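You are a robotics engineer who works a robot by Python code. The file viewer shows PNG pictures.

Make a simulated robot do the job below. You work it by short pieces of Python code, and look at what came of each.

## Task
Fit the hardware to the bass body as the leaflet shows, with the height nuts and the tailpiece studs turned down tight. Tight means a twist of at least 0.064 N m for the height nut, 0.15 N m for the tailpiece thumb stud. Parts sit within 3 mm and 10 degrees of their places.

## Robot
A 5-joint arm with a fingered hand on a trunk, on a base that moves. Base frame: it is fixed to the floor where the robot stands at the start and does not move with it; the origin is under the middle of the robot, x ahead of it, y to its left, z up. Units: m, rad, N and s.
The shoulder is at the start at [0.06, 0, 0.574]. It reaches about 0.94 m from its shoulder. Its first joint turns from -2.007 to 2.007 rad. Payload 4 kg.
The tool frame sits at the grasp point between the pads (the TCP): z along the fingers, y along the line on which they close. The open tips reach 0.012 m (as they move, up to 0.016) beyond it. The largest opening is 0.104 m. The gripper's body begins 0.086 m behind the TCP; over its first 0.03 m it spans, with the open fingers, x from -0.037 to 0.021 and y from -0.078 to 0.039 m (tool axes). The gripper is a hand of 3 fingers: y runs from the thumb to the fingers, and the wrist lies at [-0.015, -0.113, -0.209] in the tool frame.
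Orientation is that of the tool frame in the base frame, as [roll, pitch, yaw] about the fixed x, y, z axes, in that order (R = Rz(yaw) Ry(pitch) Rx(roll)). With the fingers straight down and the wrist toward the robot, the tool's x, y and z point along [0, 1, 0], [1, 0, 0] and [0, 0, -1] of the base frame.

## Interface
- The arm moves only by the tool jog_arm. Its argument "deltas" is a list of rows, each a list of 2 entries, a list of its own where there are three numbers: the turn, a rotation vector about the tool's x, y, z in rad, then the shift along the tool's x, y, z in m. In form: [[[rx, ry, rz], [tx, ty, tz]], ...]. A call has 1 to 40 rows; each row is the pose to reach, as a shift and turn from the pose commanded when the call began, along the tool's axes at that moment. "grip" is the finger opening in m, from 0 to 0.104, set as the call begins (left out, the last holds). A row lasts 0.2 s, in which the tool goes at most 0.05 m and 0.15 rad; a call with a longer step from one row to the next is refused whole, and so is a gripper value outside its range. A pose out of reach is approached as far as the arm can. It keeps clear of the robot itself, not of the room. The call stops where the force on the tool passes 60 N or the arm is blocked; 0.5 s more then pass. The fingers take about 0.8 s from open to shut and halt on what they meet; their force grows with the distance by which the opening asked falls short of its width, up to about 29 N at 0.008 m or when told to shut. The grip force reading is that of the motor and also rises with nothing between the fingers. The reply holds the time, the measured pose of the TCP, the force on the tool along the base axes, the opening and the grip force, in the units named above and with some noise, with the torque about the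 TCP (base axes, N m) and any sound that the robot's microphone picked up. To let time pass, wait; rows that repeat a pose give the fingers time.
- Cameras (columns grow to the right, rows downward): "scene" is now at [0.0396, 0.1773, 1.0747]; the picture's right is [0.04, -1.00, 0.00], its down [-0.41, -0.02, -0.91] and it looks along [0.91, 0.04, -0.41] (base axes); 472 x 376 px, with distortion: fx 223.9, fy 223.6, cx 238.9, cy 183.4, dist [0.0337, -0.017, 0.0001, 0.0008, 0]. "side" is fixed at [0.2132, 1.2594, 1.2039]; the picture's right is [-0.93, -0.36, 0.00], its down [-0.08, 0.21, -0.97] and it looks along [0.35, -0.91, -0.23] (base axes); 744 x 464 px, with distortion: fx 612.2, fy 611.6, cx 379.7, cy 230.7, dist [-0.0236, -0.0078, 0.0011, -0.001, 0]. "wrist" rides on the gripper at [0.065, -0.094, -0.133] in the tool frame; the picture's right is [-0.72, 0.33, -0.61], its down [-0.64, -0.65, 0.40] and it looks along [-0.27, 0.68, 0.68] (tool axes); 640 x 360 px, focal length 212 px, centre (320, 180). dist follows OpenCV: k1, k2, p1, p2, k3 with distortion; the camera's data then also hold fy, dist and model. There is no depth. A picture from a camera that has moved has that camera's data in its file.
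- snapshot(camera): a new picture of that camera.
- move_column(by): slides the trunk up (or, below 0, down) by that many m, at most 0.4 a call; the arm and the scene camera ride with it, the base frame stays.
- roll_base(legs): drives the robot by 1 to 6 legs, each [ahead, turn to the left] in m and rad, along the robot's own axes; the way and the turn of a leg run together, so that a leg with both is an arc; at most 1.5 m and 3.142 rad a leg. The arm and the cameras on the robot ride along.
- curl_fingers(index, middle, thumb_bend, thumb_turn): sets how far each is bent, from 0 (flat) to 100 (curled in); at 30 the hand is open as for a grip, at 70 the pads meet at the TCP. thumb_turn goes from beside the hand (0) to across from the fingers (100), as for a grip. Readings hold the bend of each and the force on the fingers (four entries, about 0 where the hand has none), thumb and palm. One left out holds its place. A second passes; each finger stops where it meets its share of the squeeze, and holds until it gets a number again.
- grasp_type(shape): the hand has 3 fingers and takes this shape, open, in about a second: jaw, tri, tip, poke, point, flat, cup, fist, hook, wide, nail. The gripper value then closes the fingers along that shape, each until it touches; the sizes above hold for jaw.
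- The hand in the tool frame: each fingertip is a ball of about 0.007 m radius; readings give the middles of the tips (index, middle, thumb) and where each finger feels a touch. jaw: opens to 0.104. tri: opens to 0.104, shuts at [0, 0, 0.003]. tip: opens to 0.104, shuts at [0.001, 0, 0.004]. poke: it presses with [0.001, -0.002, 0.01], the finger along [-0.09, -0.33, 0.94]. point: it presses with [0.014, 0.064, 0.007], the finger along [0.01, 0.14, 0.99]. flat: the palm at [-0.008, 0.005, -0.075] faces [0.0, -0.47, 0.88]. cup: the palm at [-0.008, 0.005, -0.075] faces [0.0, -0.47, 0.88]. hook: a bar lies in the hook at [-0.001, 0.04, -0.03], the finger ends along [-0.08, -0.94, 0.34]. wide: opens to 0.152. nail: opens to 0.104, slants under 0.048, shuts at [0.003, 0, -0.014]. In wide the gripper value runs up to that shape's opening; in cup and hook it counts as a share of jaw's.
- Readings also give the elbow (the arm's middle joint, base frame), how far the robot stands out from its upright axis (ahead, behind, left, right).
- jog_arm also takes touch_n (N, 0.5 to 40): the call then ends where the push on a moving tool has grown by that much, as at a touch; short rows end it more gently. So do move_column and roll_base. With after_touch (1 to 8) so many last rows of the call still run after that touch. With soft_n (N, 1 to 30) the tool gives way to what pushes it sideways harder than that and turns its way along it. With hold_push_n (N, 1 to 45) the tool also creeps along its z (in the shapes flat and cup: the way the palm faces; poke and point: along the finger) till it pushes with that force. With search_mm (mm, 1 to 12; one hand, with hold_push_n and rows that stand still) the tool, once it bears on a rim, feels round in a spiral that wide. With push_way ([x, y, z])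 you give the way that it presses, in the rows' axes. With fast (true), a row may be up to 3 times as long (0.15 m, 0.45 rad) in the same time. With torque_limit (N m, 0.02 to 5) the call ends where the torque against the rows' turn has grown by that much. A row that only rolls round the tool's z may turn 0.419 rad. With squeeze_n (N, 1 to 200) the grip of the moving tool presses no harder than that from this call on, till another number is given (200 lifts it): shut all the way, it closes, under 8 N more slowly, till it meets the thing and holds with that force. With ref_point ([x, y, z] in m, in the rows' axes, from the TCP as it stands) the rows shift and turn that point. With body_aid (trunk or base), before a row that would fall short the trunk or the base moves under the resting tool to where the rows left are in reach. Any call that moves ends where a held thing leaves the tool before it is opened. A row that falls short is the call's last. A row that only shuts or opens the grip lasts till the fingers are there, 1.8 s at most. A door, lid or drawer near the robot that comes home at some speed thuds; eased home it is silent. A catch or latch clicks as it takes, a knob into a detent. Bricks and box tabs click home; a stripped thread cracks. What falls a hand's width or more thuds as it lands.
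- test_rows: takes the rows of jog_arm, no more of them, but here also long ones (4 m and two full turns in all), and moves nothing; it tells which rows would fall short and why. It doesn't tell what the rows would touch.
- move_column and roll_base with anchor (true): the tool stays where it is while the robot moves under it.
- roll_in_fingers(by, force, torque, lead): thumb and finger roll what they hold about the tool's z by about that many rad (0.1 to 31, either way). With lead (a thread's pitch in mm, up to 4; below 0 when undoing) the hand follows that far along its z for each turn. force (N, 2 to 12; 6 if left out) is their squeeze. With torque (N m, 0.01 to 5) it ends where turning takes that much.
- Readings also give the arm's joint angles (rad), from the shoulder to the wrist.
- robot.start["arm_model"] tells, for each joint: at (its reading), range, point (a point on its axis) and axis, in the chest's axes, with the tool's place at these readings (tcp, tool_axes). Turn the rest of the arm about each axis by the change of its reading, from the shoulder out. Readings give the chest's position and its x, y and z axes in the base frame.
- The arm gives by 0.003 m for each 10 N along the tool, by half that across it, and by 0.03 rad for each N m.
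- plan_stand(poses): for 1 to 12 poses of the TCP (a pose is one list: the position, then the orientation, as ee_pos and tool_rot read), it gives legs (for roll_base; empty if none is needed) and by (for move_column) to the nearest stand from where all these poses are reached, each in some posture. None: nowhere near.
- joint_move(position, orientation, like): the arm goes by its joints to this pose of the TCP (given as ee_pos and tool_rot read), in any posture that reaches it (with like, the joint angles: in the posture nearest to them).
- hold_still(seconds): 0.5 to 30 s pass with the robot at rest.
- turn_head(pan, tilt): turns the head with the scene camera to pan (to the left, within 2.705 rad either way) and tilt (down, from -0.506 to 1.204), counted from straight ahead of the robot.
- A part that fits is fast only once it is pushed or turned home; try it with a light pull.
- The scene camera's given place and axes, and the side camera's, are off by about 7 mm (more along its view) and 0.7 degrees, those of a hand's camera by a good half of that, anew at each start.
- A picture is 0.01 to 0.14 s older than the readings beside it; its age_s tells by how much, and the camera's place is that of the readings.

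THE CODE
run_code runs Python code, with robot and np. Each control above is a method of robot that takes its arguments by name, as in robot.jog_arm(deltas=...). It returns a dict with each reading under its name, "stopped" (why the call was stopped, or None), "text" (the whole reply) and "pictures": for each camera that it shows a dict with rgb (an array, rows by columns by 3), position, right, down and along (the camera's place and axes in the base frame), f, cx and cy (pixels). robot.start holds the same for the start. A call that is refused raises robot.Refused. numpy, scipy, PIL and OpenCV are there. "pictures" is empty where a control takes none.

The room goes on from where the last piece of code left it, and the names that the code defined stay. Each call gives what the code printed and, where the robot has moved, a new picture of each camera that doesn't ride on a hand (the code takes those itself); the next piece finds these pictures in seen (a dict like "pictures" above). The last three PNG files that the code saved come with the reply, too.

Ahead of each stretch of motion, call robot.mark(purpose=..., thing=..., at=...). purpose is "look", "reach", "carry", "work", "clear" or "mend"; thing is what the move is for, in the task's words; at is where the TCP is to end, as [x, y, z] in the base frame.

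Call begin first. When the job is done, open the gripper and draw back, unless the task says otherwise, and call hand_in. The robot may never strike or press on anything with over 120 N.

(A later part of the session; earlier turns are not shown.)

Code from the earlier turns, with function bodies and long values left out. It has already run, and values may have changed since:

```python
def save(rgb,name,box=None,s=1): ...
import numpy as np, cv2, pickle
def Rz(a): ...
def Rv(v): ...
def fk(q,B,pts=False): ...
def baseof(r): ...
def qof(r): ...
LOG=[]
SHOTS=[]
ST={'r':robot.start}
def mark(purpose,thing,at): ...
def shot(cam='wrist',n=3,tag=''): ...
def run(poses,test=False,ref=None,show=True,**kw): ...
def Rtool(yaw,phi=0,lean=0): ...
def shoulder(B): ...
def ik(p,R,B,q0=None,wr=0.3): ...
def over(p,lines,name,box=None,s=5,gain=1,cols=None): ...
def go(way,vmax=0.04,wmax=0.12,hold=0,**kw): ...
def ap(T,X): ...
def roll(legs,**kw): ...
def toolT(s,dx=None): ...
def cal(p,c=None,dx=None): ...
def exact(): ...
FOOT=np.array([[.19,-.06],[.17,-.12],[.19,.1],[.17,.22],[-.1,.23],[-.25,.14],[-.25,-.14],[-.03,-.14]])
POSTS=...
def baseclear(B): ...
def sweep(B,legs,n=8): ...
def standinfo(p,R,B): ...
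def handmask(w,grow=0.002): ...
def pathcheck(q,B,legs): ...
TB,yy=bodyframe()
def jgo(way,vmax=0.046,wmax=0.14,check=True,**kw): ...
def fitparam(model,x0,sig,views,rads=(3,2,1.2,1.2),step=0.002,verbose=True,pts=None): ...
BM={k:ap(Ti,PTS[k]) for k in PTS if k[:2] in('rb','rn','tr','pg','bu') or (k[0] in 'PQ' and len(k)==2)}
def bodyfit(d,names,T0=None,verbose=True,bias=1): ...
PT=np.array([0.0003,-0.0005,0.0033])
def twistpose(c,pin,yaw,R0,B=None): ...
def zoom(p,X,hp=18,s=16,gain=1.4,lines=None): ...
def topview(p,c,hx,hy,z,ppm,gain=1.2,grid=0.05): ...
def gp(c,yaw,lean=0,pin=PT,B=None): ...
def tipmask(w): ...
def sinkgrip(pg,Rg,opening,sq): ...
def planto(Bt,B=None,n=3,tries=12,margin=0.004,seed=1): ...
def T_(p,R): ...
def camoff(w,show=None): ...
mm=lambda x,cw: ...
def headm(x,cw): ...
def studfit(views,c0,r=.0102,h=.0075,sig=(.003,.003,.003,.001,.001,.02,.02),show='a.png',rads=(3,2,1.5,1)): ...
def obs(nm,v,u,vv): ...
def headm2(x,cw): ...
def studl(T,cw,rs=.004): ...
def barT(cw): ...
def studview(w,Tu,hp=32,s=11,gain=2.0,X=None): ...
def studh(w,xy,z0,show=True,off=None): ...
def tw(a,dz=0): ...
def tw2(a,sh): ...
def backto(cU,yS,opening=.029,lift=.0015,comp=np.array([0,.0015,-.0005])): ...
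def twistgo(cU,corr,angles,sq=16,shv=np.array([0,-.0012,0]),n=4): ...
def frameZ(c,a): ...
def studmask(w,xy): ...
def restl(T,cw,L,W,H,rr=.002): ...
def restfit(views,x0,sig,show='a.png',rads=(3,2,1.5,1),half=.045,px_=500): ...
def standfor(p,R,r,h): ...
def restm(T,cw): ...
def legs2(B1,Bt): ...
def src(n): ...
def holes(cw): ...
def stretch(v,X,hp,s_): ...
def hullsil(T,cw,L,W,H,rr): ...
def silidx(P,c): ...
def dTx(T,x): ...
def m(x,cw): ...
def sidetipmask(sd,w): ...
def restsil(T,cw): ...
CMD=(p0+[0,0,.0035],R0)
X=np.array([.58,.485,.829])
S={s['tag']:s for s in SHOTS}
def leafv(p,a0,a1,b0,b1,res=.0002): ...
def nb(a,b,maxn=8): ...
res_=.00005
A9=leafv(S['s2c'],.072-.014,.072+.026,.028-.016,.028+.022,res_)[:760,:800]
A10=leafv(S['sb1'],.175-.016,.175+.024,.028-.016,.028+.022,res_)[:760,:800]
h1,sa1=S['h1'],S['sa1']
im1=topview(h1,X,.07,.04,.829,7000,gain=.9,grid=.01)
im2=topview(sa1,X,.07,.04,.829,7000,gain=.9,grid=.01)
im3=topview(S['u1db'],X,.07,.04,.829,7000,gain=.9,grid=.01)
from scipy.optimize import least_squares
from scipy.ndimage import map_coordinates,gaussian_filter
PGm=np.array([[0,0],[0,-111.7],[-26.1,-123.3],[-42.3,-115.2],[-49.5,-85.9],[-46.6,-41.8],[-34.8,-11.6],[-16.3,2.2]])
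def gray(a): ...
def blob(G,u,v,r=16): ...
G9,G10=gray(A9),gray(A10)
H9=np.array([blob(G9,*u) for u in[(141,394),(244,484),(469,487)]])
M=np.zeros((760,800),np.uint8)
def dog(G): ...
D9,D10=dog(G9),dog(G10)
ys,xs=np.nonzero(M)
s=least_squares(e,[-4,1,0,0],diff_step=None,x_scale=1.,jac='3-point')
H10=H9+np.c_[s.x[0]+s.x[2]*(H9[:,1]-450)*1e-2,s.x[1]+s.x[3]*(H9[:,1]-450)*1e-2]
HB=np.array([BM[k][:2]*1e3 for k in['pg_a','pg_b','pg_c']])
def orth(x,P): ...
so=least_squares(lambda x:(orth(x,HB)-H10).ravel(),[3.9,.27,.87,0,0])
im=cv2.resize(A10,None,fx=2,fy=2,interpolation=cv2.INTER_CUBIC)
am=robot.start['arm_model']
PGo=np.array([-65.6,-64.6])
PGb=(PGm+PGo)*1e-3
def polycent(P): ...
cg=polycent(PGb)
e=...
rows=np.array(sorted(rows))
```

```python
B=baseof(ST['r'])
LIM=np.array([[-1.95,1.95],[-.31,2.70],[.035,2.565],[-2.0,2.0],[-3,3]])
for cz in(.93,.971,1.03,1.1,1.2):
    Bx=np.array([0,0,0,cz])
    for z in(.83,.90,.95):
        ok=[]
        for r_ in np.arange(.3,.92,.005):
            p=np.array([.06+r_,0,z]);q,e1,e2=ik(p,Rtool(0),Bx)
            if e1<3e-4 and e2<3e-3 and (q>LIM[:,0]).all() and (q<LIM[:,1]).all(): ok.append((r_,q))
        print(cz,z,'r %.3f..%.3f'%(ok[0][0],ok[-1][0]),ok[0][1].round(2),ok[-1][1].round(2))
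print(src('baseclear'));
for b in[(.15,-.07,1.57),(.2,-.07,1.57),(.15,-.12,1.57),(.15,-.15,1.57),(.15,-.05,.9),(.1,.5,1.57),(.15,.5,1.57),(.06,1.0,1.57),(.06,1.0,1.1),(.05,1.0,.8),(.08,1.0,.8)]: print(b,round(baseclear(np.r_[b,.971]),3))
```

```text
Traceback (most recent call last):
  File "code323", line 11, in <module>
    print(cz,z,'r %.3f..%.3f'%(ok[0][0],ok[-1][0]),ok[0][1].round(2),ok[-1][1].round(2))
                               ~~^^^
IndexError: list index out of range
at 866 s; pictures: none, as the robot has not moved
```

```python
print(Rtool(0).round(3))
for cz in(.93,.971,1.03,1.1,1.2):
    Bx=np.array([0,0,0,cz])
    for z in(.83,.90,.95):
        ok=[]
        for r_ in np.arange(.3,.92,.005):
            p=np.array([.06+r_,0,z]);p,R=twistpose(p,PT,0,Rtool(0),Bx)[:2];q,e1,e2=ik(p,R,Bx,q0=np.array([0,.5,1.5,.4,0]))
            if e1<6e-4 and e2<5e-3 and (q>LIM[:,0]).all() and (q<LIM[:,1]).all(): ok.append((r_,q))
        if ok: print(cz,z,'r %.3f..%.3f'%(ok[0][0],ok[-1][0]),ok[0][1].round(2),ok[-1][1].round(2))
        else: print(cz,z,'none',q,e1,e2)
for b in[(.15,-.07,1.57),(.2,-.07,1.57),(.15,-.12,1.57),(.15,-.15,1.57),(.15,-.05,.9),(.1,.5,1.57),(.15,.5,1.57),(.06,1.0,1.57),(.06,1.0,1.1),(.05,1.0,.8),(.08,1.0,.8)]: print(b,round(baseclear(np.r_[b,.971]),3))
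```

```text
[[ 0.  1.  0.]
 [ 1.  0.  0.]
 [ 0.  0. -1.]]
0.93 0.83 r 0.360..0.800 [ 0.04 -0.19  2.56  0.13 -0.05] [ 0.02  1.23  0.36  0.91 -0.02]
0.93 0.9 r 0.370..0.785 [ 0.04 -0.3   2.42  0.38 -0.05] [ 0.02  1.13  0.35  1.02 -0.02]
0.93 0.95 r 0.390..0.770 [ 0.03 -0.3   2.27  0.53 -0.04] [ 0.02  1.07  0.32  1.11 -0.02]
0.971 0.83 r 0.375..0.805 [ 0.04 -0.03  2.56 -0.03 -0.05] [ 0.02  1.28  0.37  0.85 -0.02]
0.971 0.9 r 0.345..0.795 [ 0.04 -0.31  2.56  0.25 -0.05] [ 0.02  1.19  0.34  0.96 -0.02]
0.971 0.95 r 0.375..0.785 [ 0.04 -0.3   2.39  0.41 -0.05] [ 0.02  1.18  0.21  1.1  -0.02]
1.03 0.83 r 0.385..0.810 [ 0.04  0.19  2.56 -0.25 -0.04] [ 0.02  1.39  0.31  0.79 -0.02]
1.03 0.9 r 0.370..0.805 [ 0.04 -0.08  2.56  0.01 -0.05] [ 0.02  1.29  0.32  0.89 -0.02]
1.03 0.95 r 0.350..0.795 [ 0.04 -0.27  2.56  0.21 -0.05] [ 0.02  1.17  0.4   0.92 -0.02]
1.1 0.83 r 0.380..0.805 [ 0.04  0.45  2.55 -0.51 -0.05] [ 0.02  1.44  0.42  0.64 -0.02]
1.1 0.9 r 0.385..0.810 [ 0.04  0.19  2.56 -0.25 -0.04] [ 0.02  1.39  0.31  0.79 -0.02]
1.1 0.95 r 0.375..0.805 [ 0.04 -0.    2.56 -0.07 -0.05] [ 0.02  1.28  0.4   0.82 -0.02]
1.2 0.83 r 0.335..0.790 [ 0.04  0.85  2.56 -0.92 -0.05] [ 0.02  1.6   0.4   0.5  -0.02]
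1.2 0.9 r 0.370..0.805 [ 0.04  0.56  2.56 -0.63 -0.05] [ 0.02  1.55  0.28  0.66 -0.02]
1.2 0.95 r 0.380..0.810 [ 0.04  0.37  2.56 -0.44 -0.05] [ 0.02  1.51  0.21  0.77 -0.02]
(0.15, -0.07, 1.57) -0.046
(0.2, -0.07, 1.57) -0.08
(0.15, -0.12, 1.57) -0.08
(0.15, -0.15, 1.57) -0.098
(0.15, -0.05, 0.9) -0.032
(0.1, 0.5, 1.57) 0.122
(0.15, 0.5, 1.57) 0.072
(0.06, 1.0, 1.57) 0.05
(0.06, 1.0, 1.1) 0.05
(0.05, 1.0, 0.8) 0.06
(0.08, 1.0, 0.8) 0.03
at 866 s; pictures: none, as the robot has not moved
```

```python
co=baseclear.__code__;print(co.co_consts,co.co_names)
for h in(1.57,1.43,1.2,.9):
    print('heading',h)
    for y in(.2,.1,.05,0,-.05,-.1,-.15): print(y,[round(float(baseclear(np.array([x,y,h,.971]))),3) for x in(-.05,0,.05,.1,.15,.2)])
print([ (round(e['t'],0),np.round(e['robot x, y, heading'],3).tolist()) for e,e0 in zip(LOG[1:],LOG) if isinstance(e,dict) and isinstance(e0,dict) and 'robot x, y, heading' in e and 'robot x, y, heading' in e0 and np.abs(np.array(e['robot x, y, heading'])-e0['robot x, y, heading']).max()>.02])
```

```text
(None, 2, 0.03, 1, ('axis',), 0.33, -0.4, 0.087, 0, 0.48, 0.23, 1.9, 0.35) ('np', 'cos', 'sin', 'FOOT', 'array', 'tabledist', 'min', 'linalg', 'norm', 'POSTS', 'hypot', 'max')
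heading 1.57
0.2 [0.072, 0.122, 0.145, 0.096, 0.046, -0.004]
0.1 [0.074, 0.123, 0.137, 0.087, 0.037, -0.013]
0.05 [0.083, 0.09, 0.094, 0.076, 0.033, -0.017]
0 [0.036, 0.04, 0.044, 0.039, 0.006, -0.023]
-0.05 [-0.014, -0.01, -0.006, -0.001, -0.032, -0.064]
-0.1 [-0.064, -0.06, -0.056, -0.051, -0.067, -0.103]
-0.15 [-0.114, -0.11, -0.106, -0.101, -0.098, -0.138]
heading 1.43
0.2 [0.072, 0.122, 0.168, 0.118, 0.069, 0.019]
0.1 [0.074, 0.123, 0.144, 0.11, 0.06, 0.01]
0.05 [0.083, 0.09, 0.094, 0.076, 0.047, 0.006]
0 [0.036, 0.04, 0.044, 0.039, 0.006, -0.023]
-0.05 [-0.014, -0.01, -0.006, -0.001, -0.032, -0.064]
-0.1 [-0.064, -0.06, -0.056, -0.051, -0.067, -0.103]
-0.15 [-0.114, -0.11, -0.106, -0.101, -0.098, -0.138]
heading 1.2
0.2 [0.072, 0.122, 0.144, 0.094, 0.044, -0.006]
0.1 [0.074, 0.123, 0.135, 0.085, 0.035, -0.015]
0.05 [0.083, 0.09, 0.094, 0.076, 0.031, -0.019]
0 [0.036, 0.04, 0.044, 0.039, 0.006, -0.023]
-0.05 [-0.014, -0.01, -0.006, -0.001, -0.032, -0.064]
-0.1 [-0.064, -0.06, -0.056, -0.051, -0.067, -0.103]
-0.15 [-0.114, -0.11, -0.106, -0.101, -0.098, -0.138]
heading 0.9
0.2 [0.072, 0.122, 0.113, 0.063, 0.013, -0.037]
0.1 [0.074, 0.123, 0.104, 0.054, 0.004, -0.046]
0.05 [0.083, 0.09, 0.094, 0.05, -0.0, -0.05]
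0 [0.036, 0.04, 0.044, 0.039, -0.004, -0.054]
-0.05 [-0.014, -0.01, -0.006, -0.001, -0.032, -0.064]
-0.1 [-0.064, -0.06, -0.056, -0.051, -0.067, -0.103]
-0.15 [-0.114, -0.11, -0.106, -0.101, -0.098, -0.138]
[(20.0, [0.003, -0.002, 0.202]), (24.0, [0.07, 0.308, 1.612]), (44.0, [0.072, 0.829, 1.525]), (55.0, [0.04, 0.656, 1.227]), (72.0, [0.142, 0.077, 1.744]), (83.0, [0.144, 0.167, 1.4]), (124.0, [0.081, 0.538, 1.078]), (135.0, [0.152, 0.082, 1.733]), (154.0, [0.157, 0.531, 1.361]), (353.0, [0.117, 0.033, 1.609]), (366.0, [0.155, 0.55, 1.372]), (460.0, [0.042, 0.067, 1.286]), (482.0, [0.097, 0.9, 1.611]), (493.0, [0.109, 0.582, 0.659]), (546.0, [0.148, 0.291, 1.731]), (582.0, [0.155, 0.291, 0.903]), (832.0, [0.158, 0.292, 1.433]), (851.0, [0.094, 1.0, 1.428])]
at 866 s; pictures: none, as the robot has not moved
```

```python
print(FOOT.round(3),POSTS)
# plate frame: origin V0 on the top face, axes as the body's
yawP=np.radians(90-5.4)
TPG0=T_(np.array([.5231,.5103,.829]),Rz(yawP))
TPGt=TB@T_(np.r_[PGo*1e-3,.0025],np.eye(3))
PIN=np.array([-.0240,-.061,.0015])
cp,ct=ap(TPG0,PIN),ap(TPGt,PIN);turn=np.arctan2(TPGt[1,0],TPGt[0,0])-yawP;print(cp,ct,np.degrees(turn))
for skew in(0,5):
  for Bp in[(.13,.03,1.57),(.14,.03,1.43),(.145,.03,1.2),(.145,.03,.9),(.135,.015,1.2)]:
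    Bp=np.r_[Bp,.971];y=yawP-np.radians(1.9+skew)
    p,R,ph=twistpose(cp,PT,y,Rtool(y),Bp);q=ik(p,R,Bp)[0]
    R2=Rz(turn)@R;p2=ct-R2@PT
    out=[]
    for r_ in(.44,.48,.52):
        for h in(1.1,):
            b=standfor(p2,R2,r_,h);out.append((b[:2].round(3).tolist(),round(float(baseclear(b)),3),round(float(standinfo(p2,R2,b)[0]),2)))
    print(skew,Bp[:3],'clear %.3f'%baseclear(Bp),'phi %.1f'%np.degrees(ph),q.round(2),out)
```

```text
[[ 0.19 -0.06]
 [ 0.17 -0.12]
 [ 0.19  0.1 ]
 [ 0.17  0.22]
 [-0.1   0.23]
 [-0.25  0.14]
 [-0.25 -0.14]
 [-0.03 -0.14]] [[ 0.51   1.01   0.04 ]
 [ 0.62   1.     0.03 ]
 [ 0.4   -0.32   0.04 ]
 [ 0.52  -0.33   0.03 ]
 [ 0.57   1.174  0.02 ]
 [ 0.48   1.48   0.02 ]
 [ 0.52   1.33   0.02 ]
 [-0.52   0.16   0.04 ]]
[0.5816 0.4807 0.8305] [0.5352 0.7034 0.8683] -87.42766430926977
0 [0.13 0.03 1.57] clear 0.042 phi -38.9 [ 0.82  0.45  2.02 -0.23 -0.93] [([0.092, 1.089], 0.026, 1.88), ([0.063, 1.117], 0.059, 1.88), ([0.035, 1.145], 0.094, 1.88)]
0 [0.14 0.03 1.43] clear 0.036 phi -37.1 [ 0.66  0.42  2.05 -0.21 -0.9 ] [([0.085, 1.077], 0.03, 1.86), ([0.056, 1.104], 0.064, 1.86), ([0.027, 1.132], 0.098, 1.86)]
0 [0.145 0.03  1.2  ] clear 0.033 phi -35.0 [ 0.41  0.4   2.07 -0.19 -0.86] [([0.077, 1.063], 0.036, 1.83), ([0.048, 1.089], 0.069, 1.83), ([0.018, 1.116], 0.103, 1.83)]
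0 [0.145 0.03  0.9  ] clear 0.003 phi -32.7 [ 0.08  0.39  2.07 -0.16 -0.82] [([0.069, 1.046], 0.043, 1.81), ([0.038, 1.072], 0.076, 1.81), ([0.008, 1.098], 0.11, 1.81)]
0 [0.135 0.015 1.2  ] clear 0.027 phi -34.5 [ 0.4   0.44  2.   -0.16 -0.85] [([0.076, 1.059], 0.037, 1.83), ([0.046, 1.086], 0.07, 1.83), ([0.016, 1.113], 0.105, 1.83)]
5 [0.13 0.03 1.57] clear 0.042 phi -32.2 [ 0.83  0.46  1.96 -0.1  -0.81] [([0.102, 1.079], 0.014, 1.88), ([0.074, 1.107], 0.047, 1.88), ([0.046, 1.135], 0.081, 1.88)]
5 [0.14 0.03 1.43] clear 0.036 phi -30.7 [ 0.67  0.43  1.99 -0.1  -0.78] [([0.095, 1.067], 0.019, 1.86), ([0.066, 1.095], 0.052, 1.86), ([0.037, 1.123], 0.086, 1.86)]
5 [0.145 0.03  1.2  ] clear 0.033 phi -28.9 [ 0.41  0.41  2.02 -0.08 -0.74] [([0.087, 1.054], 0.025, 1.84), ([0.057, 1.081], 0.058, 1.84), ([0.028, 1.108], 0.092, 1.84)]
5 [0.145 0.03  0.9  ] clear 0.003 phi -27.0 [ 0.09  0.4   2.02 -0.06 -0.7 ] [([0.078, 1.039], 0.033, 1.81), ([0.047, 1.065], 0.066, 1.81), ([0.017, 1.091], 0.099, 1.81)]
5 [0.135 0.015 1.2  ] clear 0.027 phi -28.6 [ 0.41  0.45  1.95 -0.05 -0.74] [([0.085, 1.051], 0.027, 1.84), ([0.055, 1.078], 0.06, 1.84), ([0.026, 1.105], 0.093, 1.84)]
at 866 s; pictures: none, as the robot has not moved
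```

```python
Bp=np.array([.145,.03,1.2,.971]);yk=yawP-np.radians(1.9+3)
ph_,Rh_,phi=twistpose(cp+[0,0,.065],PT,yk,Rtool(yk),Bp);qh=ik(ph_,Rh_,Bp)[0];print(np.degrees(phi),qh)
B=baseof(ST['r']);legs=planto(Bp,B,margin=.004)
c,P=pathcheck(qh,B,legs);print(c,P[::3].round(3).tolist())
print([round(float(baseclear(b)),3) for b in sweep(B,legs)][::2])
```

```text
-31.230123331576852 [ 0.4115  0.2812  1.995   0.0463 -0.7891]
   legs [[-0.025, 0.203], [-0.935, -0.0], [-0.015, -0.43]] cost 1.41
0.2013625172195368 [[0.404, 1.545, 0.898], [0.37, 1.556, 0.898], [0.335, 1.564, 0.898], [0.3, 1.57, 0.898], [0.316, 1.29, 0.898], [0.333, 1.01, 0.898], [0.349, 0.73, 0.898], [0.405, 0.614, 0.898], [0.476, 0.571, 0.898], [0.541, 0.52, 0.898]]
[0.017, 0.018, 0.019, 0.019, 0.037, 0.106, 0.072, 0.038, 0.033, 0.039, 0.037, 0.034]
at 866 s; pictures: none, as the robot has not moved
```

```python
p0,R0=exact()
mark('clear','thumb rest',p0+[0,0,.035])
r=run([(p0+[0,0,0],R0),(p0+[0,0,.001],R0),(p0+[0,0,.012],R0),(p0+[-.002,0,.032],R0)],ref=CMD,grip=.024,squeeze_n=6)
w=shot('wrist',4,'u9');sd=shot('side',6,'u9d')
mark('reach','pickguard',cp)
p1,R1=exact();q1_=qof(ST['r']);B=baseof(ST['r'])
qm=q1_+(qh-q1_)*.25;pm,Rm=fk(qm,B);pm[2]=.945
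pe,Re=fk(qh,B)
qm2=q1_+(qh-q1_)*.6;pm2,Rm2=fk(qm2,B);pm2[2]=.94
print(pm,pm2,pe)
r=jgo([(pm,Rm),(pm2,Rm2),(pe,Re)],grip=.064)
print(qof(ST['r'])-qh)
```

```text
t 867.7 F [0.3, -0.4, 0.0] T [0.01, 0.0, -0.02] gap 0.0255 gf 0.0 ff [0.0, 0.0, 0.0, 0.1, 0.1] q [ 1.859  0.565  1.473  0.368 -0.471] B [0.093  1.0035 1.4274 0.9708]
   err mm [ 1.2444 -0.0852  0.6547] rot deg [-0.0494 -0.1148 -0.0617]
[0.7528 1.0118 0.945 ] [0.6651 1.3152 0.94  ] [0.4153 1.5414 0.8983]
   path clear 0.18 min z 0.898
t 872.9 F [0.0, 0.7, -0.5] T [-0.04, -0.01, 0.0] gap 0.0617 gf 0.0 ff [0.0, 0.0, 0.1, 0.0, 0.0] q [ 0.408  0.284  1.995  0.047 -0.791] B [0.0928 1.0037 1.4273 0.9709]
   at [0.4139 1.542  0.8975] err mm [-1.4243  0.6293 -0.7664] deg [-0.1497  0.0147  0.2631]
[-0.0035  0.0028 -0.      0.0007 -0.0019]
at 873 s; pictures: scene, side
```

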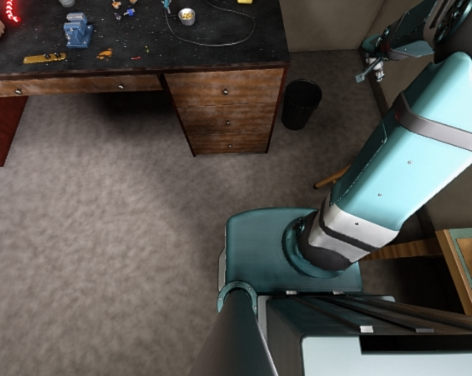

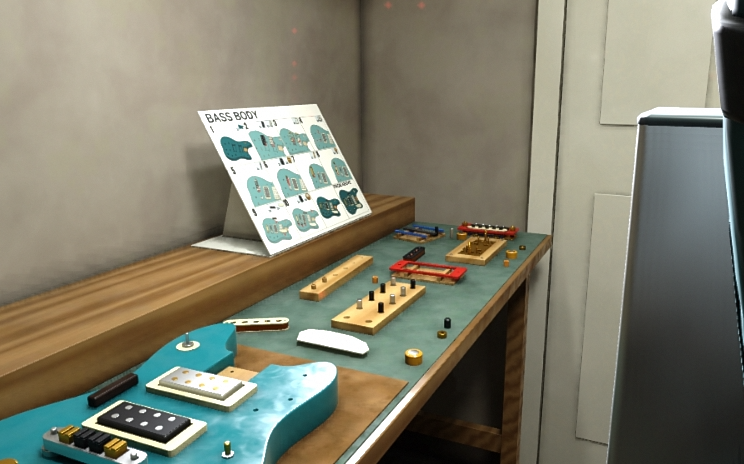

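```python
sd=shot('side',12,'clean9');bodyfit(sd,['pg_a','pg_b','pg_c','P0','P1','P2','P3','P4','P5','P6','P7'])
B=baseof(ST['r']);legs=planto(Bp,B,margin=.004)
r=roll(legs.tolist())
B=baseof(ST['r']);s2=shoulder(B);print(B,baseclear(B))
w=shot('wrist',6,'g1');sd=shot('side',6,'g1d')
def pgl(T,t=.0025): 
    P=np.c_[PGm*1e-3,np.zeros(8)];return [ap(T,P[[i,(i+1)%8]]) for i in range(8)]
save(over(w,pgl(TPG0),None,None,2),'a.png')
```

```text
body moved [ 0.5  -0.81 -0.26] res {'pg_a': 0.33, 'pg_b': 0.2, 'pg_c': 0.4, 'P0': 0.09, 'P1': 0.15, 'P2': 0.06, 'P3': 0.21, 'P4': 0.07, 'P5': 0.22, 'P6': 0.16, 'P7': 0.09}
   legs [[-0.025, 0.203], [-0.935, -0.0], [-0.015, -0.43]] cost 1.41
t 880.2 F [0.3, 0.2, -0.2] T [0.0, -0.02, 0.02] gap 0.0617 gf 0.1 ff [0.0, 0.1, 0.0, 0.0, 0.1] q [ 0.408  0.284  1.995  0.047 -0.789] B [0.1481 0.0224 1.2036 0.9721]
   base err mm [ 3.1005 -7.6   ] deg 0.20549668815630098 tcp [0.5796 0.4767 0.8978]
[0.1481 0.0224 1.2036 0.9721] 0.02507807518148944
at 880 s; pictures: scene, side, a.png
```

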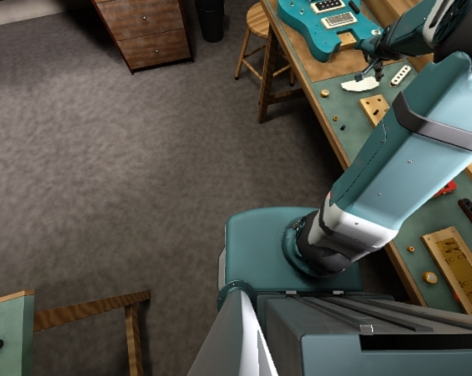

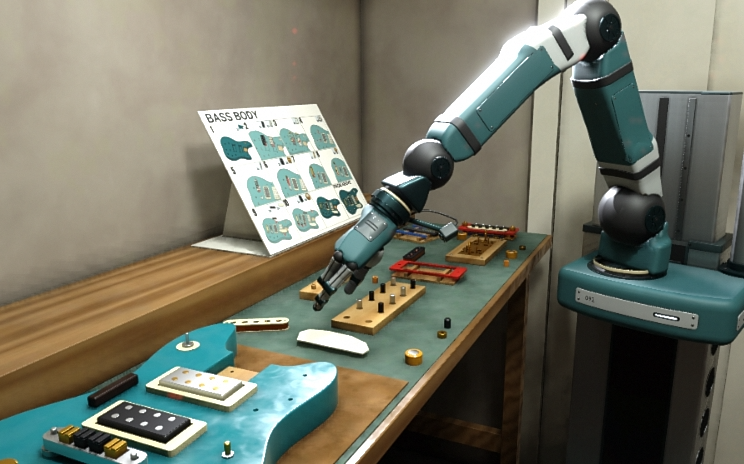

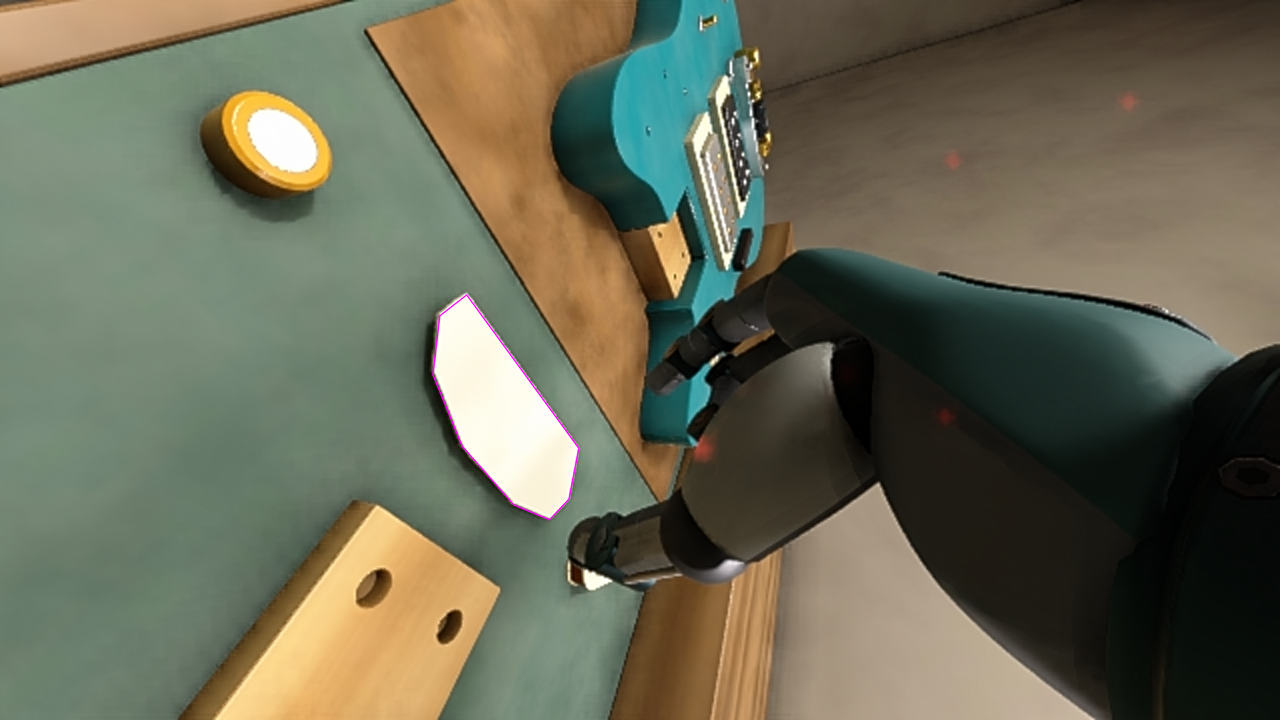

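```python
def pgsil(T,P2,t,cw):
    c=ap(np.linalg.inv(T),cw);out=[]
    for i in range(len(P2)):
        a,b=P2[i],P2[(i+1)%len(P2)];d=(b-a)/np.linalg.norm(b-a);n=np.array([-d[1],d[0]])
        if n@(a-P2.mean(0))<0: n=-n
        z=-t if n@(c[:2]-a)>0 else 0
        out.append(ap(T,np.array([np.r_[a+d*.002,z],np.r_[b-d*.002,z]])))
    return out
S={s['tag']:s for s in SHOTS}
def pgT(x,T0): return T0@T_(x[:3],Rv(x[3:6]))
def mpg(x,cw): return pgsil(pgT(x,TPG0),x[7:].reshape(8,2),x[6],cw)
x0=np.r_[np.zeros(6),.0025,PGm.ravel()*1e-3]
sg=np.r_[[.002,.002,.002,.002,.002,.02],.001,np.full(16,.001)];sg[7:10]=1e-5
V=[(cal(S[t]),tipmask(S[t])|handmask(S[t]),1) for t in['g1','h1','sa1']]+[(cal(S['clean9']),None,.7)]
x=fitparam(mpg,x0,sg,V,rads=(2.5,2,1.5,1),step=.002)
print(pgT(x,TPG0).round(4),(x[7:].reshape(8,2)*1e3).round(1).tolist())
ims=[np.asarray(zoom(S[t],cp+[-.005,0,0],hp,s_,.9,lambda cw:mpg(x,cw))[0]) for t,hp,s_ in[('g1',64,6),('clean9',48,8)]]
save(np.hstack(ims),'a.png')
```

```text
n 461 med px 0.12 x [  -0.08    0.22    1.04    0.44    1.6    -5.51    1.49   -0.     -0.     -0.   -110.97  -25.89 -122.85  -41.41 -114.92  -48.44  -85.69  -46.4   -43.21
  -33.34  -11.6   -16.06    2.09] +- [0.12 0.28 0.14 1.43 1.69 1.48 0.17 0.01 0.01 0.01 0.35 0.4  0.35 0.2  0.45 0.11 0.59 0.13 0.63 0.39 0.57 0.48 0.47]
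[[ 0.0996 -0.995   0.0006  0.5229]
 [ 0.995   0.0996  0.0015  0.5102]
 [-0.0016  0.0004  1.      0.83  ]
 [ 0.      0.      0.      1.    ]] [[-0.0, -0.0], [-0.0, -111.0], [-25.9, -122.9], [-41.4, -114.9], [-48.4, -85.7], [-46.4, -43.2], [-33.3, -11.6], [-16.1, 2.1]]
at 880 s; pictures: a.png
```

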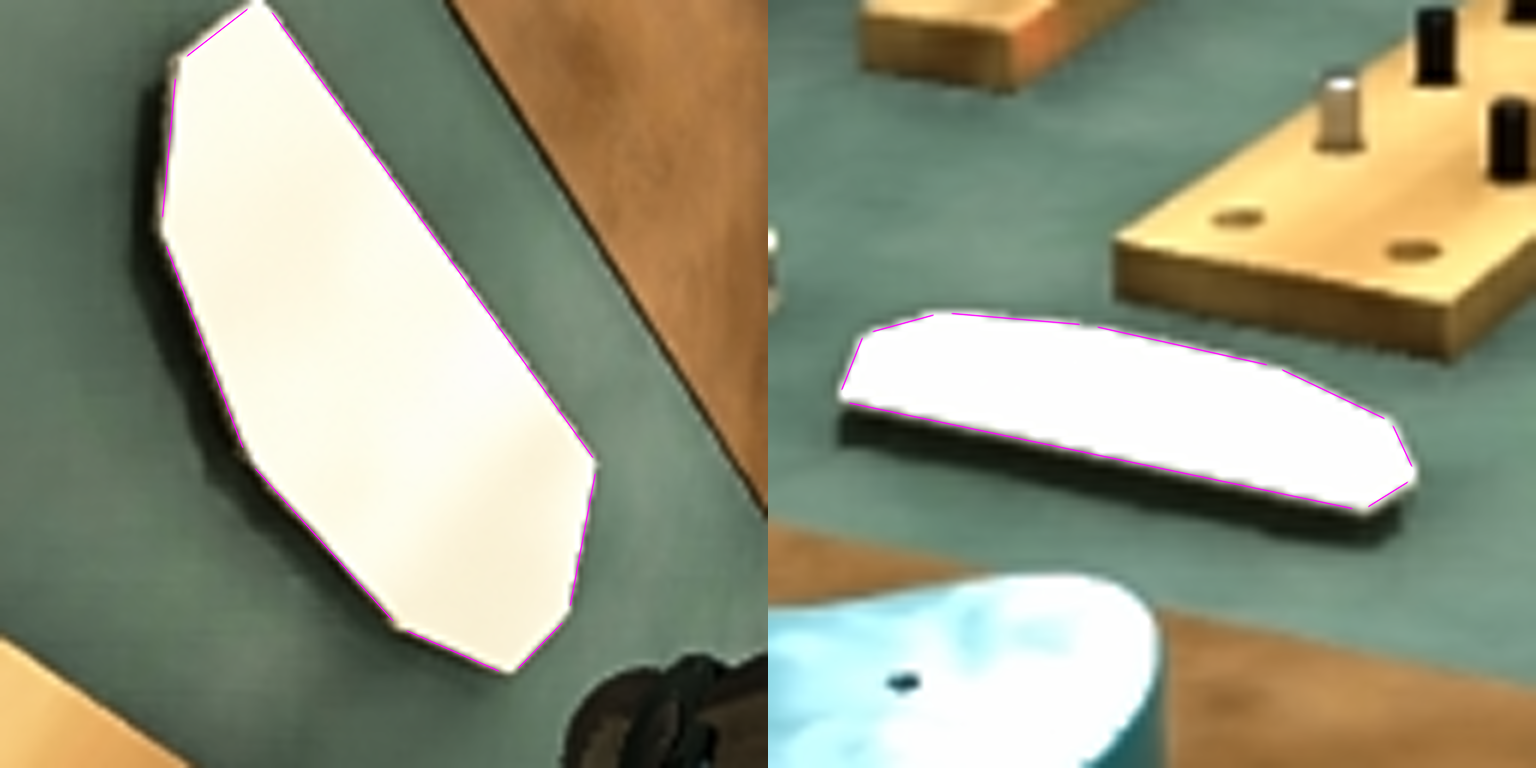

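```python
TPG0=pgT(x,TPG0);TPG0[:3,:3]=Rz(np.arctan2(TPG0[1,0],TPG0[0,0]));PG2=x[7:].reshape(8,2).copy();PG2[0]=0
print('centroid',polycent(PG2)*1e3)
PIN=np.array([-.0236,-.0625,.0012]);yawP=np.arctan2(TPG0[1,0],TPG0[0,0])
cp=ap(TPG0,PIN);yk=yawP-np.radians(1.4+2.5)
p1,R1=gp(cp+[0,0,.007],yk)
mark('reach','pickguard',p1-[0,0,.007])
r=go([(p1,R1)])
w=shot('wrist',6,'g2');sd=shot('side',6,'g2d')
def fitplate(views,T0,sig=(.002,.002,.002,.003,.003,.02),t=.0018,rads=(2.5,2,1.5,1)):
    V=[(cal(v),tipmask(v)|handmask(v),1) if v['cam']=='wrist' else (cal(v),v.get('mask'),.7) for v in views]
    x=fitparam(lambda x,cw:pgsil(pgT(x,T0),PG2,t,cw),np.zeros(6),list(sig),V,rads=rads,step=.002);return pgT(x,T0)
Tg=fitplate([w],TPG0)
print(ap(np.linalg.inv(Tg)@toolT(w),np.array(w['state']['fingertips'])[[0,2]])*1e3, ap(np.linalg.inv(Tg)@toolT(w),PT)*1e3)
ims=[np.asarray(zoom(v,cp+[-.005,0,0],hp,s_,.9,lambda cw:pgsil(Tg,PG2,.0018,cw))[0]) for v,hp,s_ in[(w,96,4),(sd,48,8)]]
save(np.hstack(ims),'a.png')
```

```text
centroid [-21.9376 -62.1729]
   slant -31.3
t 881.5 F [-0.3, 0.6, -0.4] T [0.02, 0.02, 0.01] gap 0.0617 gf 0.0 ff [0.1, 0.1, 0.0, 0.0, 0.1] q [ 0.405  0.401  2.018 -0.093 -0.787] B [0.1481 0.0223 1.2037 0.9721]
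   at [0.5821 0.4809 0.8419] err mm [ 0.7577 -0.4162  0.7188] deg [ 0.0028  0.1827 -0.1851]
   n 91 med px 0.11 x [ 0.85 -2.25 -0.88 -0.05  2.62 -0.25] +- [0.46 0.38 0.38 2.78 2.84 4.39]
[[ 14.6104 -65.1021   9.2801]
 [-63.3178 -58.4707  10.3297]] [-24.8018 -61.0412   9.7251]
at 881 s; pictures: scene, side, a.png
```

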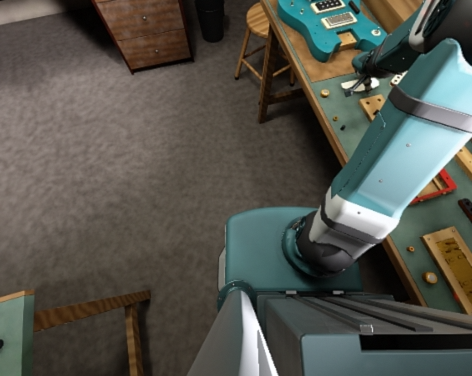

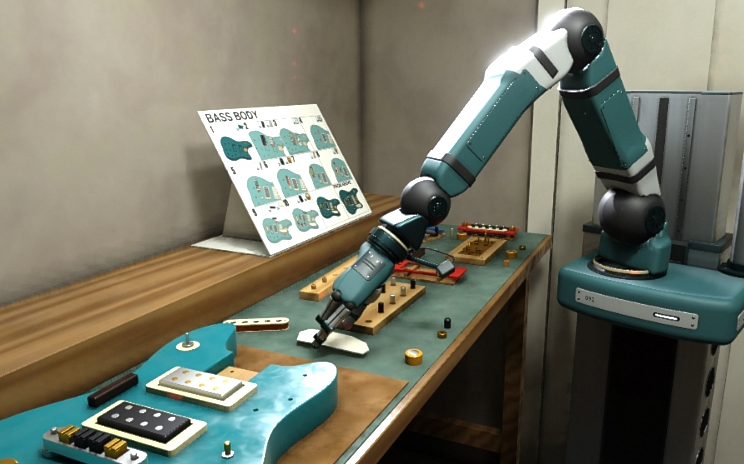

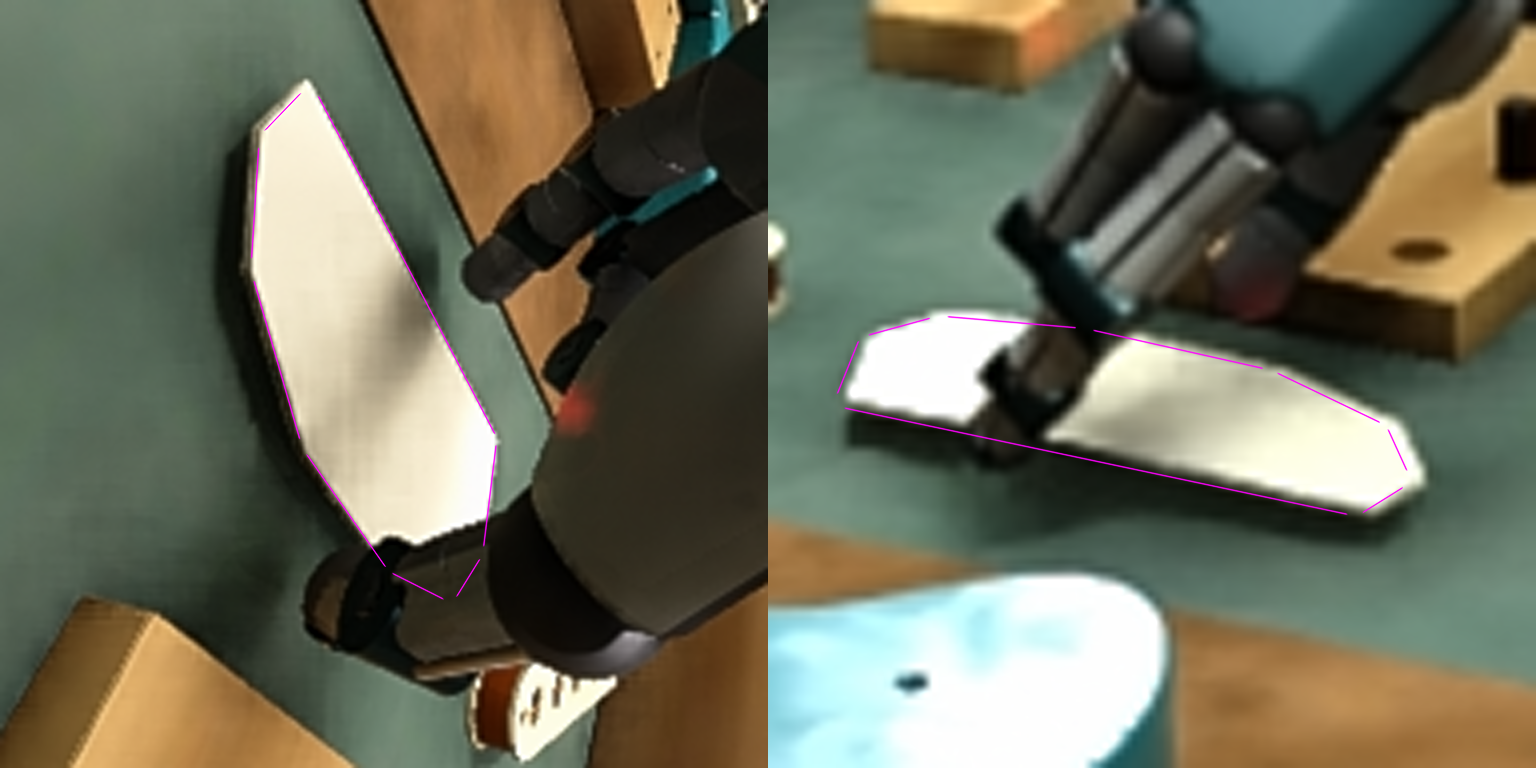

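```python
Tg=fitplate([w],TPG0,t=0.)
print(ap(np.linalg.inv(Tg)@toolT(w),np.array(w['state']['fingertips'])[[0,2]])*1e3, ap(np.linalg.inv(Tg)@toolT(w),PT)*1e3)
Tg1=fitplate([S['g1']],TPG0,t=0.)
def mpg2(x,cw): return pgsil(pgT(x,TPG0),x[6:].reshape(8,2),0,cw)
x0=np.r_[np.zeros(6),PG2.ravel()];sg=np.r_[[.002,.002,.002,.002,.002,.02],np.full(16,.001)];sg[6:9]=1e-5
S={s['tag']:s for s in SHOTS}
V=[(cal(S[t]),tipmask(S[t])|handmask(S[t]),1) for t in['g1','g2','h1','sa1']]
x=fitparam(mpg2,x0,sg,V,rads=(2.5,2,1.5,1),step=.002);print((x[6:].reshape(8,2)*1e3).round(1).tolist())
im,o=zoom(w,ap(Tg,[-.03,-.025,0]),40,18,1.6,lambda cw:pgsil(Tg,PG2,0,cw)+pgsil(Tg,PG2,.0025,cw));save(im,'a.png')
```

```text
n 90 med px 0.08 x [-1.86  1.27  1.21 -0.39 -1.47  1.26] +- [0.46 0.34 0.38 2.91 2.75 4.36]
[[ 17.2498 -68.6512   7.1026]
 [-60.6634 -61.9024   8.4728]] [-22.1541 -64.5309   7.7101]
   n 128 med px 0.08 x [-1.15  2.1   1.59  1.16 -2.29  1.36] +- [0.32 0.26 0.4  2.57 2.6  2.96]
   n 421 med px 0.16 x [   0.16   -0.02   -0.38   -0.02   -4.58   -1.09    0.      0.     -0.   -111.02  -25.86 -123.12  -41.55 -115.21  -48.68  -85.6   -46.84  -43.28  -34.03
  -11.35  -16.61    2.04] +- [0.12 0.23 0.11 1.4  1.67 1.49 0.01 0.01 0.01 0.31 0.39 0.3  0.2  0.43 0.11 0.61 0.13 0.57 0.31 0.5  0.45 0.39]
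[[0.0, 0.0], [-0.0, -111.0], [-25.9, -123.1], [-41.5, -115.2], [-48.7, -85.6], [-46.8, -43.3], [-34.0, -11.3], [-16.6, 2.0]]
at 881 s; pictures: a.png
```

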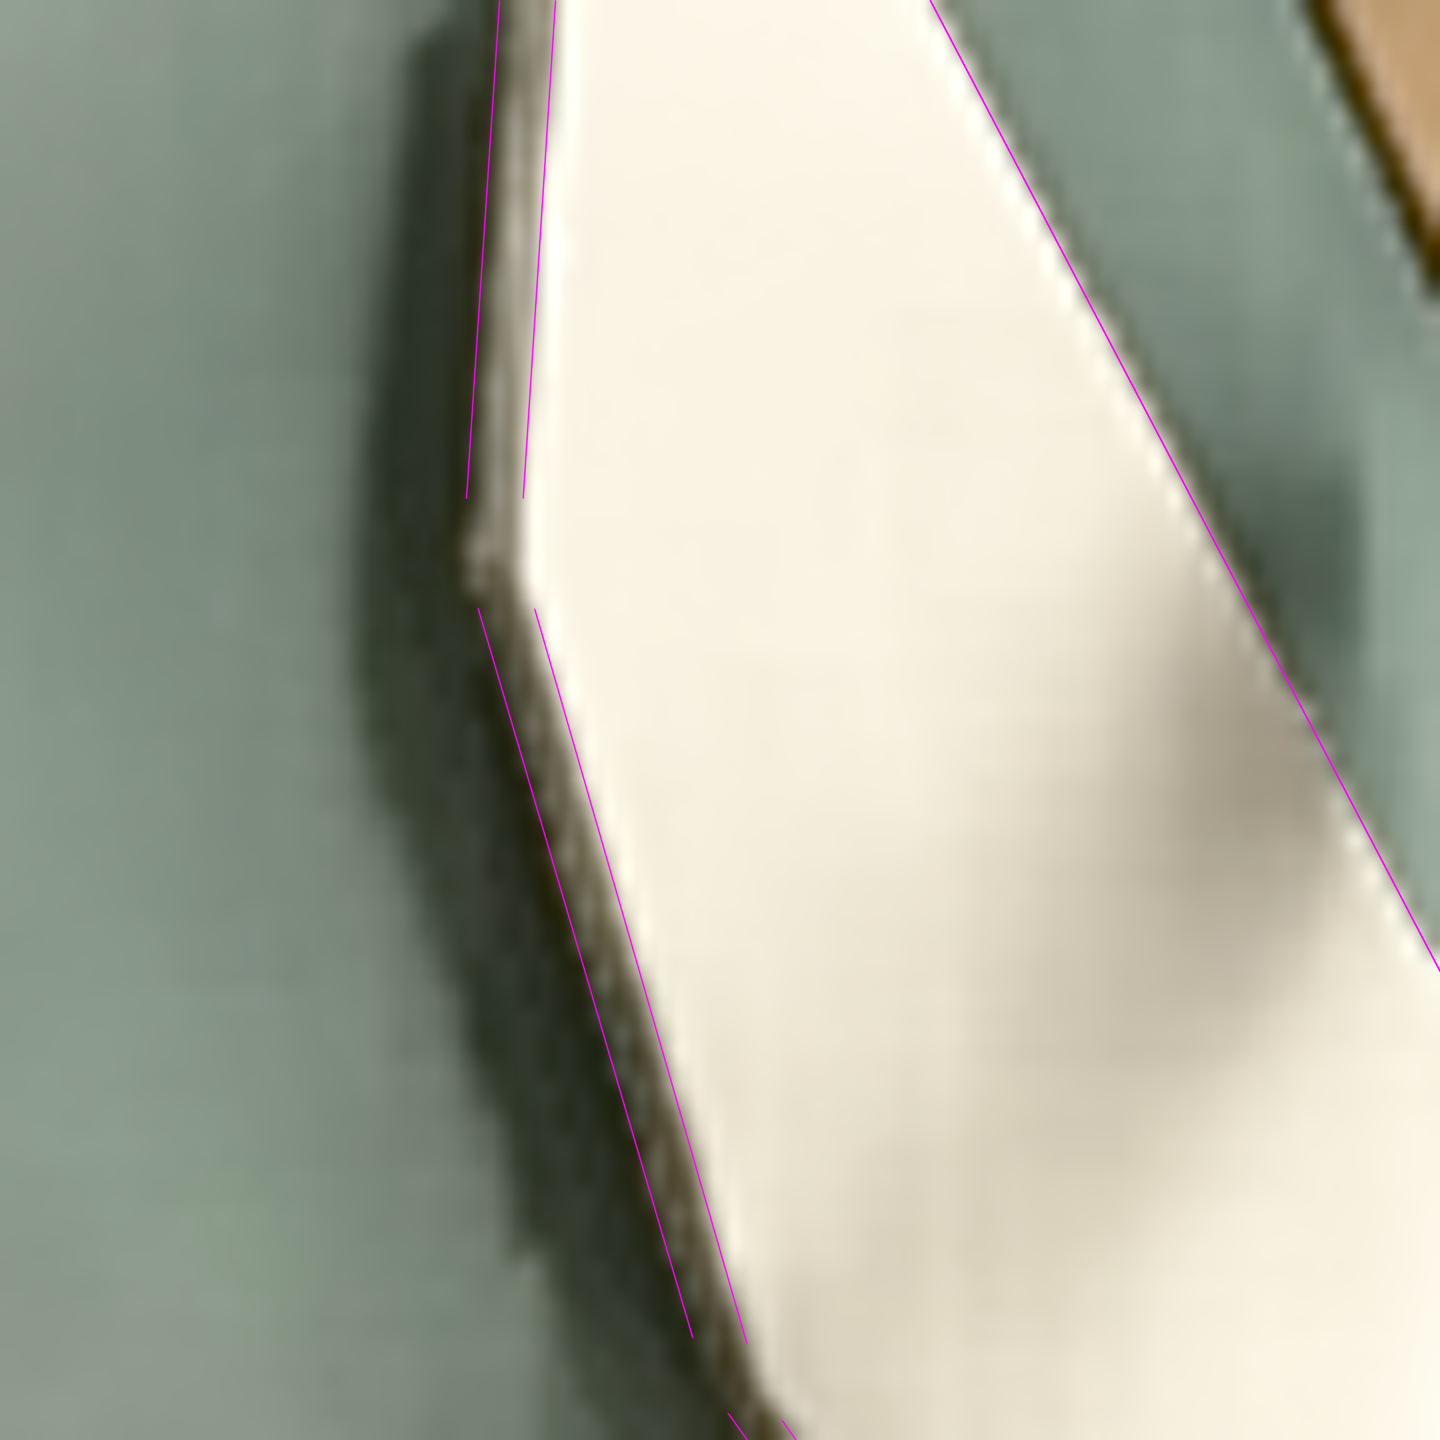

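```python
PG2=x[6:].reshape(8,2).copy();PG2[0]=0
TPG0=pgT(x,TPG0);TPG0[:3,:3]=Rz(np.arctan2(TPG0[1,0],TPG0[0,0]));TPG0[2,3]=.8297
cp=ap(TPG0,[-.0236,-.0625,.0009])
pg_,Rg_=gp(cp,yk);p0,R0=exact();print((pg_-p0)*1e3)
r=sinkgrip(pg_,Rg_,.057,6)
p,R=exact();print((p-pg_)*1e3)
w=shot('wrist',6,'g3');sd=shot('side',6,'g3d')
Tg=fitplate([w],TPG0,t=0.)
print(ap(np.linalg.inv(Tg)@toolT(w),np.array(w['state']['fingertips'])[[0,2]])*1e3)
ims=[np.asarray(zoom(v,cp+[-.005,0,0],hp,s_,.9,lambda cw:pgsil(TPG0,PG2,0,cw))[0]) for v,hp,s_ in[(w,96,4),(sd,48,8)]]
save(np.hstack(ims),'a.png')
```

```text
slant -31.3
[-0.7532  0.5061 -8.3633]
t 882.4 F [-0.1, -0.1, 0.9] T [0.01, -0.02, 0.0] gap 0.0568 gf 0.0 ff [0.1, 0.0, 0.0, 0.1, 0.1] q [ 0.403  0.417  2.025 -0.12  -0.798] B [0.1481 0.0224 1.2037 0.9721]
   err mm [-0.8609  0.5438 -0.5764] rot deg [-0.0876 -0.3514  0.3965]
t 884.3 F [-0.7, -0.4, 0.3] T [-0.01, -0.02, 0.04] gap 0.0435 gf 6.2 ff [5.1, 0.1, 0.0, 0.1, 5.1] q [ 0.403  0.417  2.025 -0.12  -0.798] B [0.1481 0.0224 1.2037 0.9721]
   >> mean force: [0.07, -0.06, 0.38] | touch: [[-0.0005, 0.0234, 0.004], -, [0.001, -0.0249, 0.0034]]
   tips [[-0.0006, 0.0282, 0.004], [-0.0094, -0.0026, -0.0563], [0.0008, -0.0297, 0.0032]] ff [5.1, 0.1, 0.0, 0.1, 5.1, 0.0]
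[ 0.028  -0.4941 -0.352 ]
   n 65 med px 0.08 x [-0.97  0.85  0.9   0.18 -0.48 -6.38] +- [0.69 0.45 0.52 2.89 2.77 5.3 ]
[[  5.8876 -66.281   -0.5049]
 [-51.8398 -61.5327  -0.4372]]
at 884 s; pictures: scene, side, a.png
```

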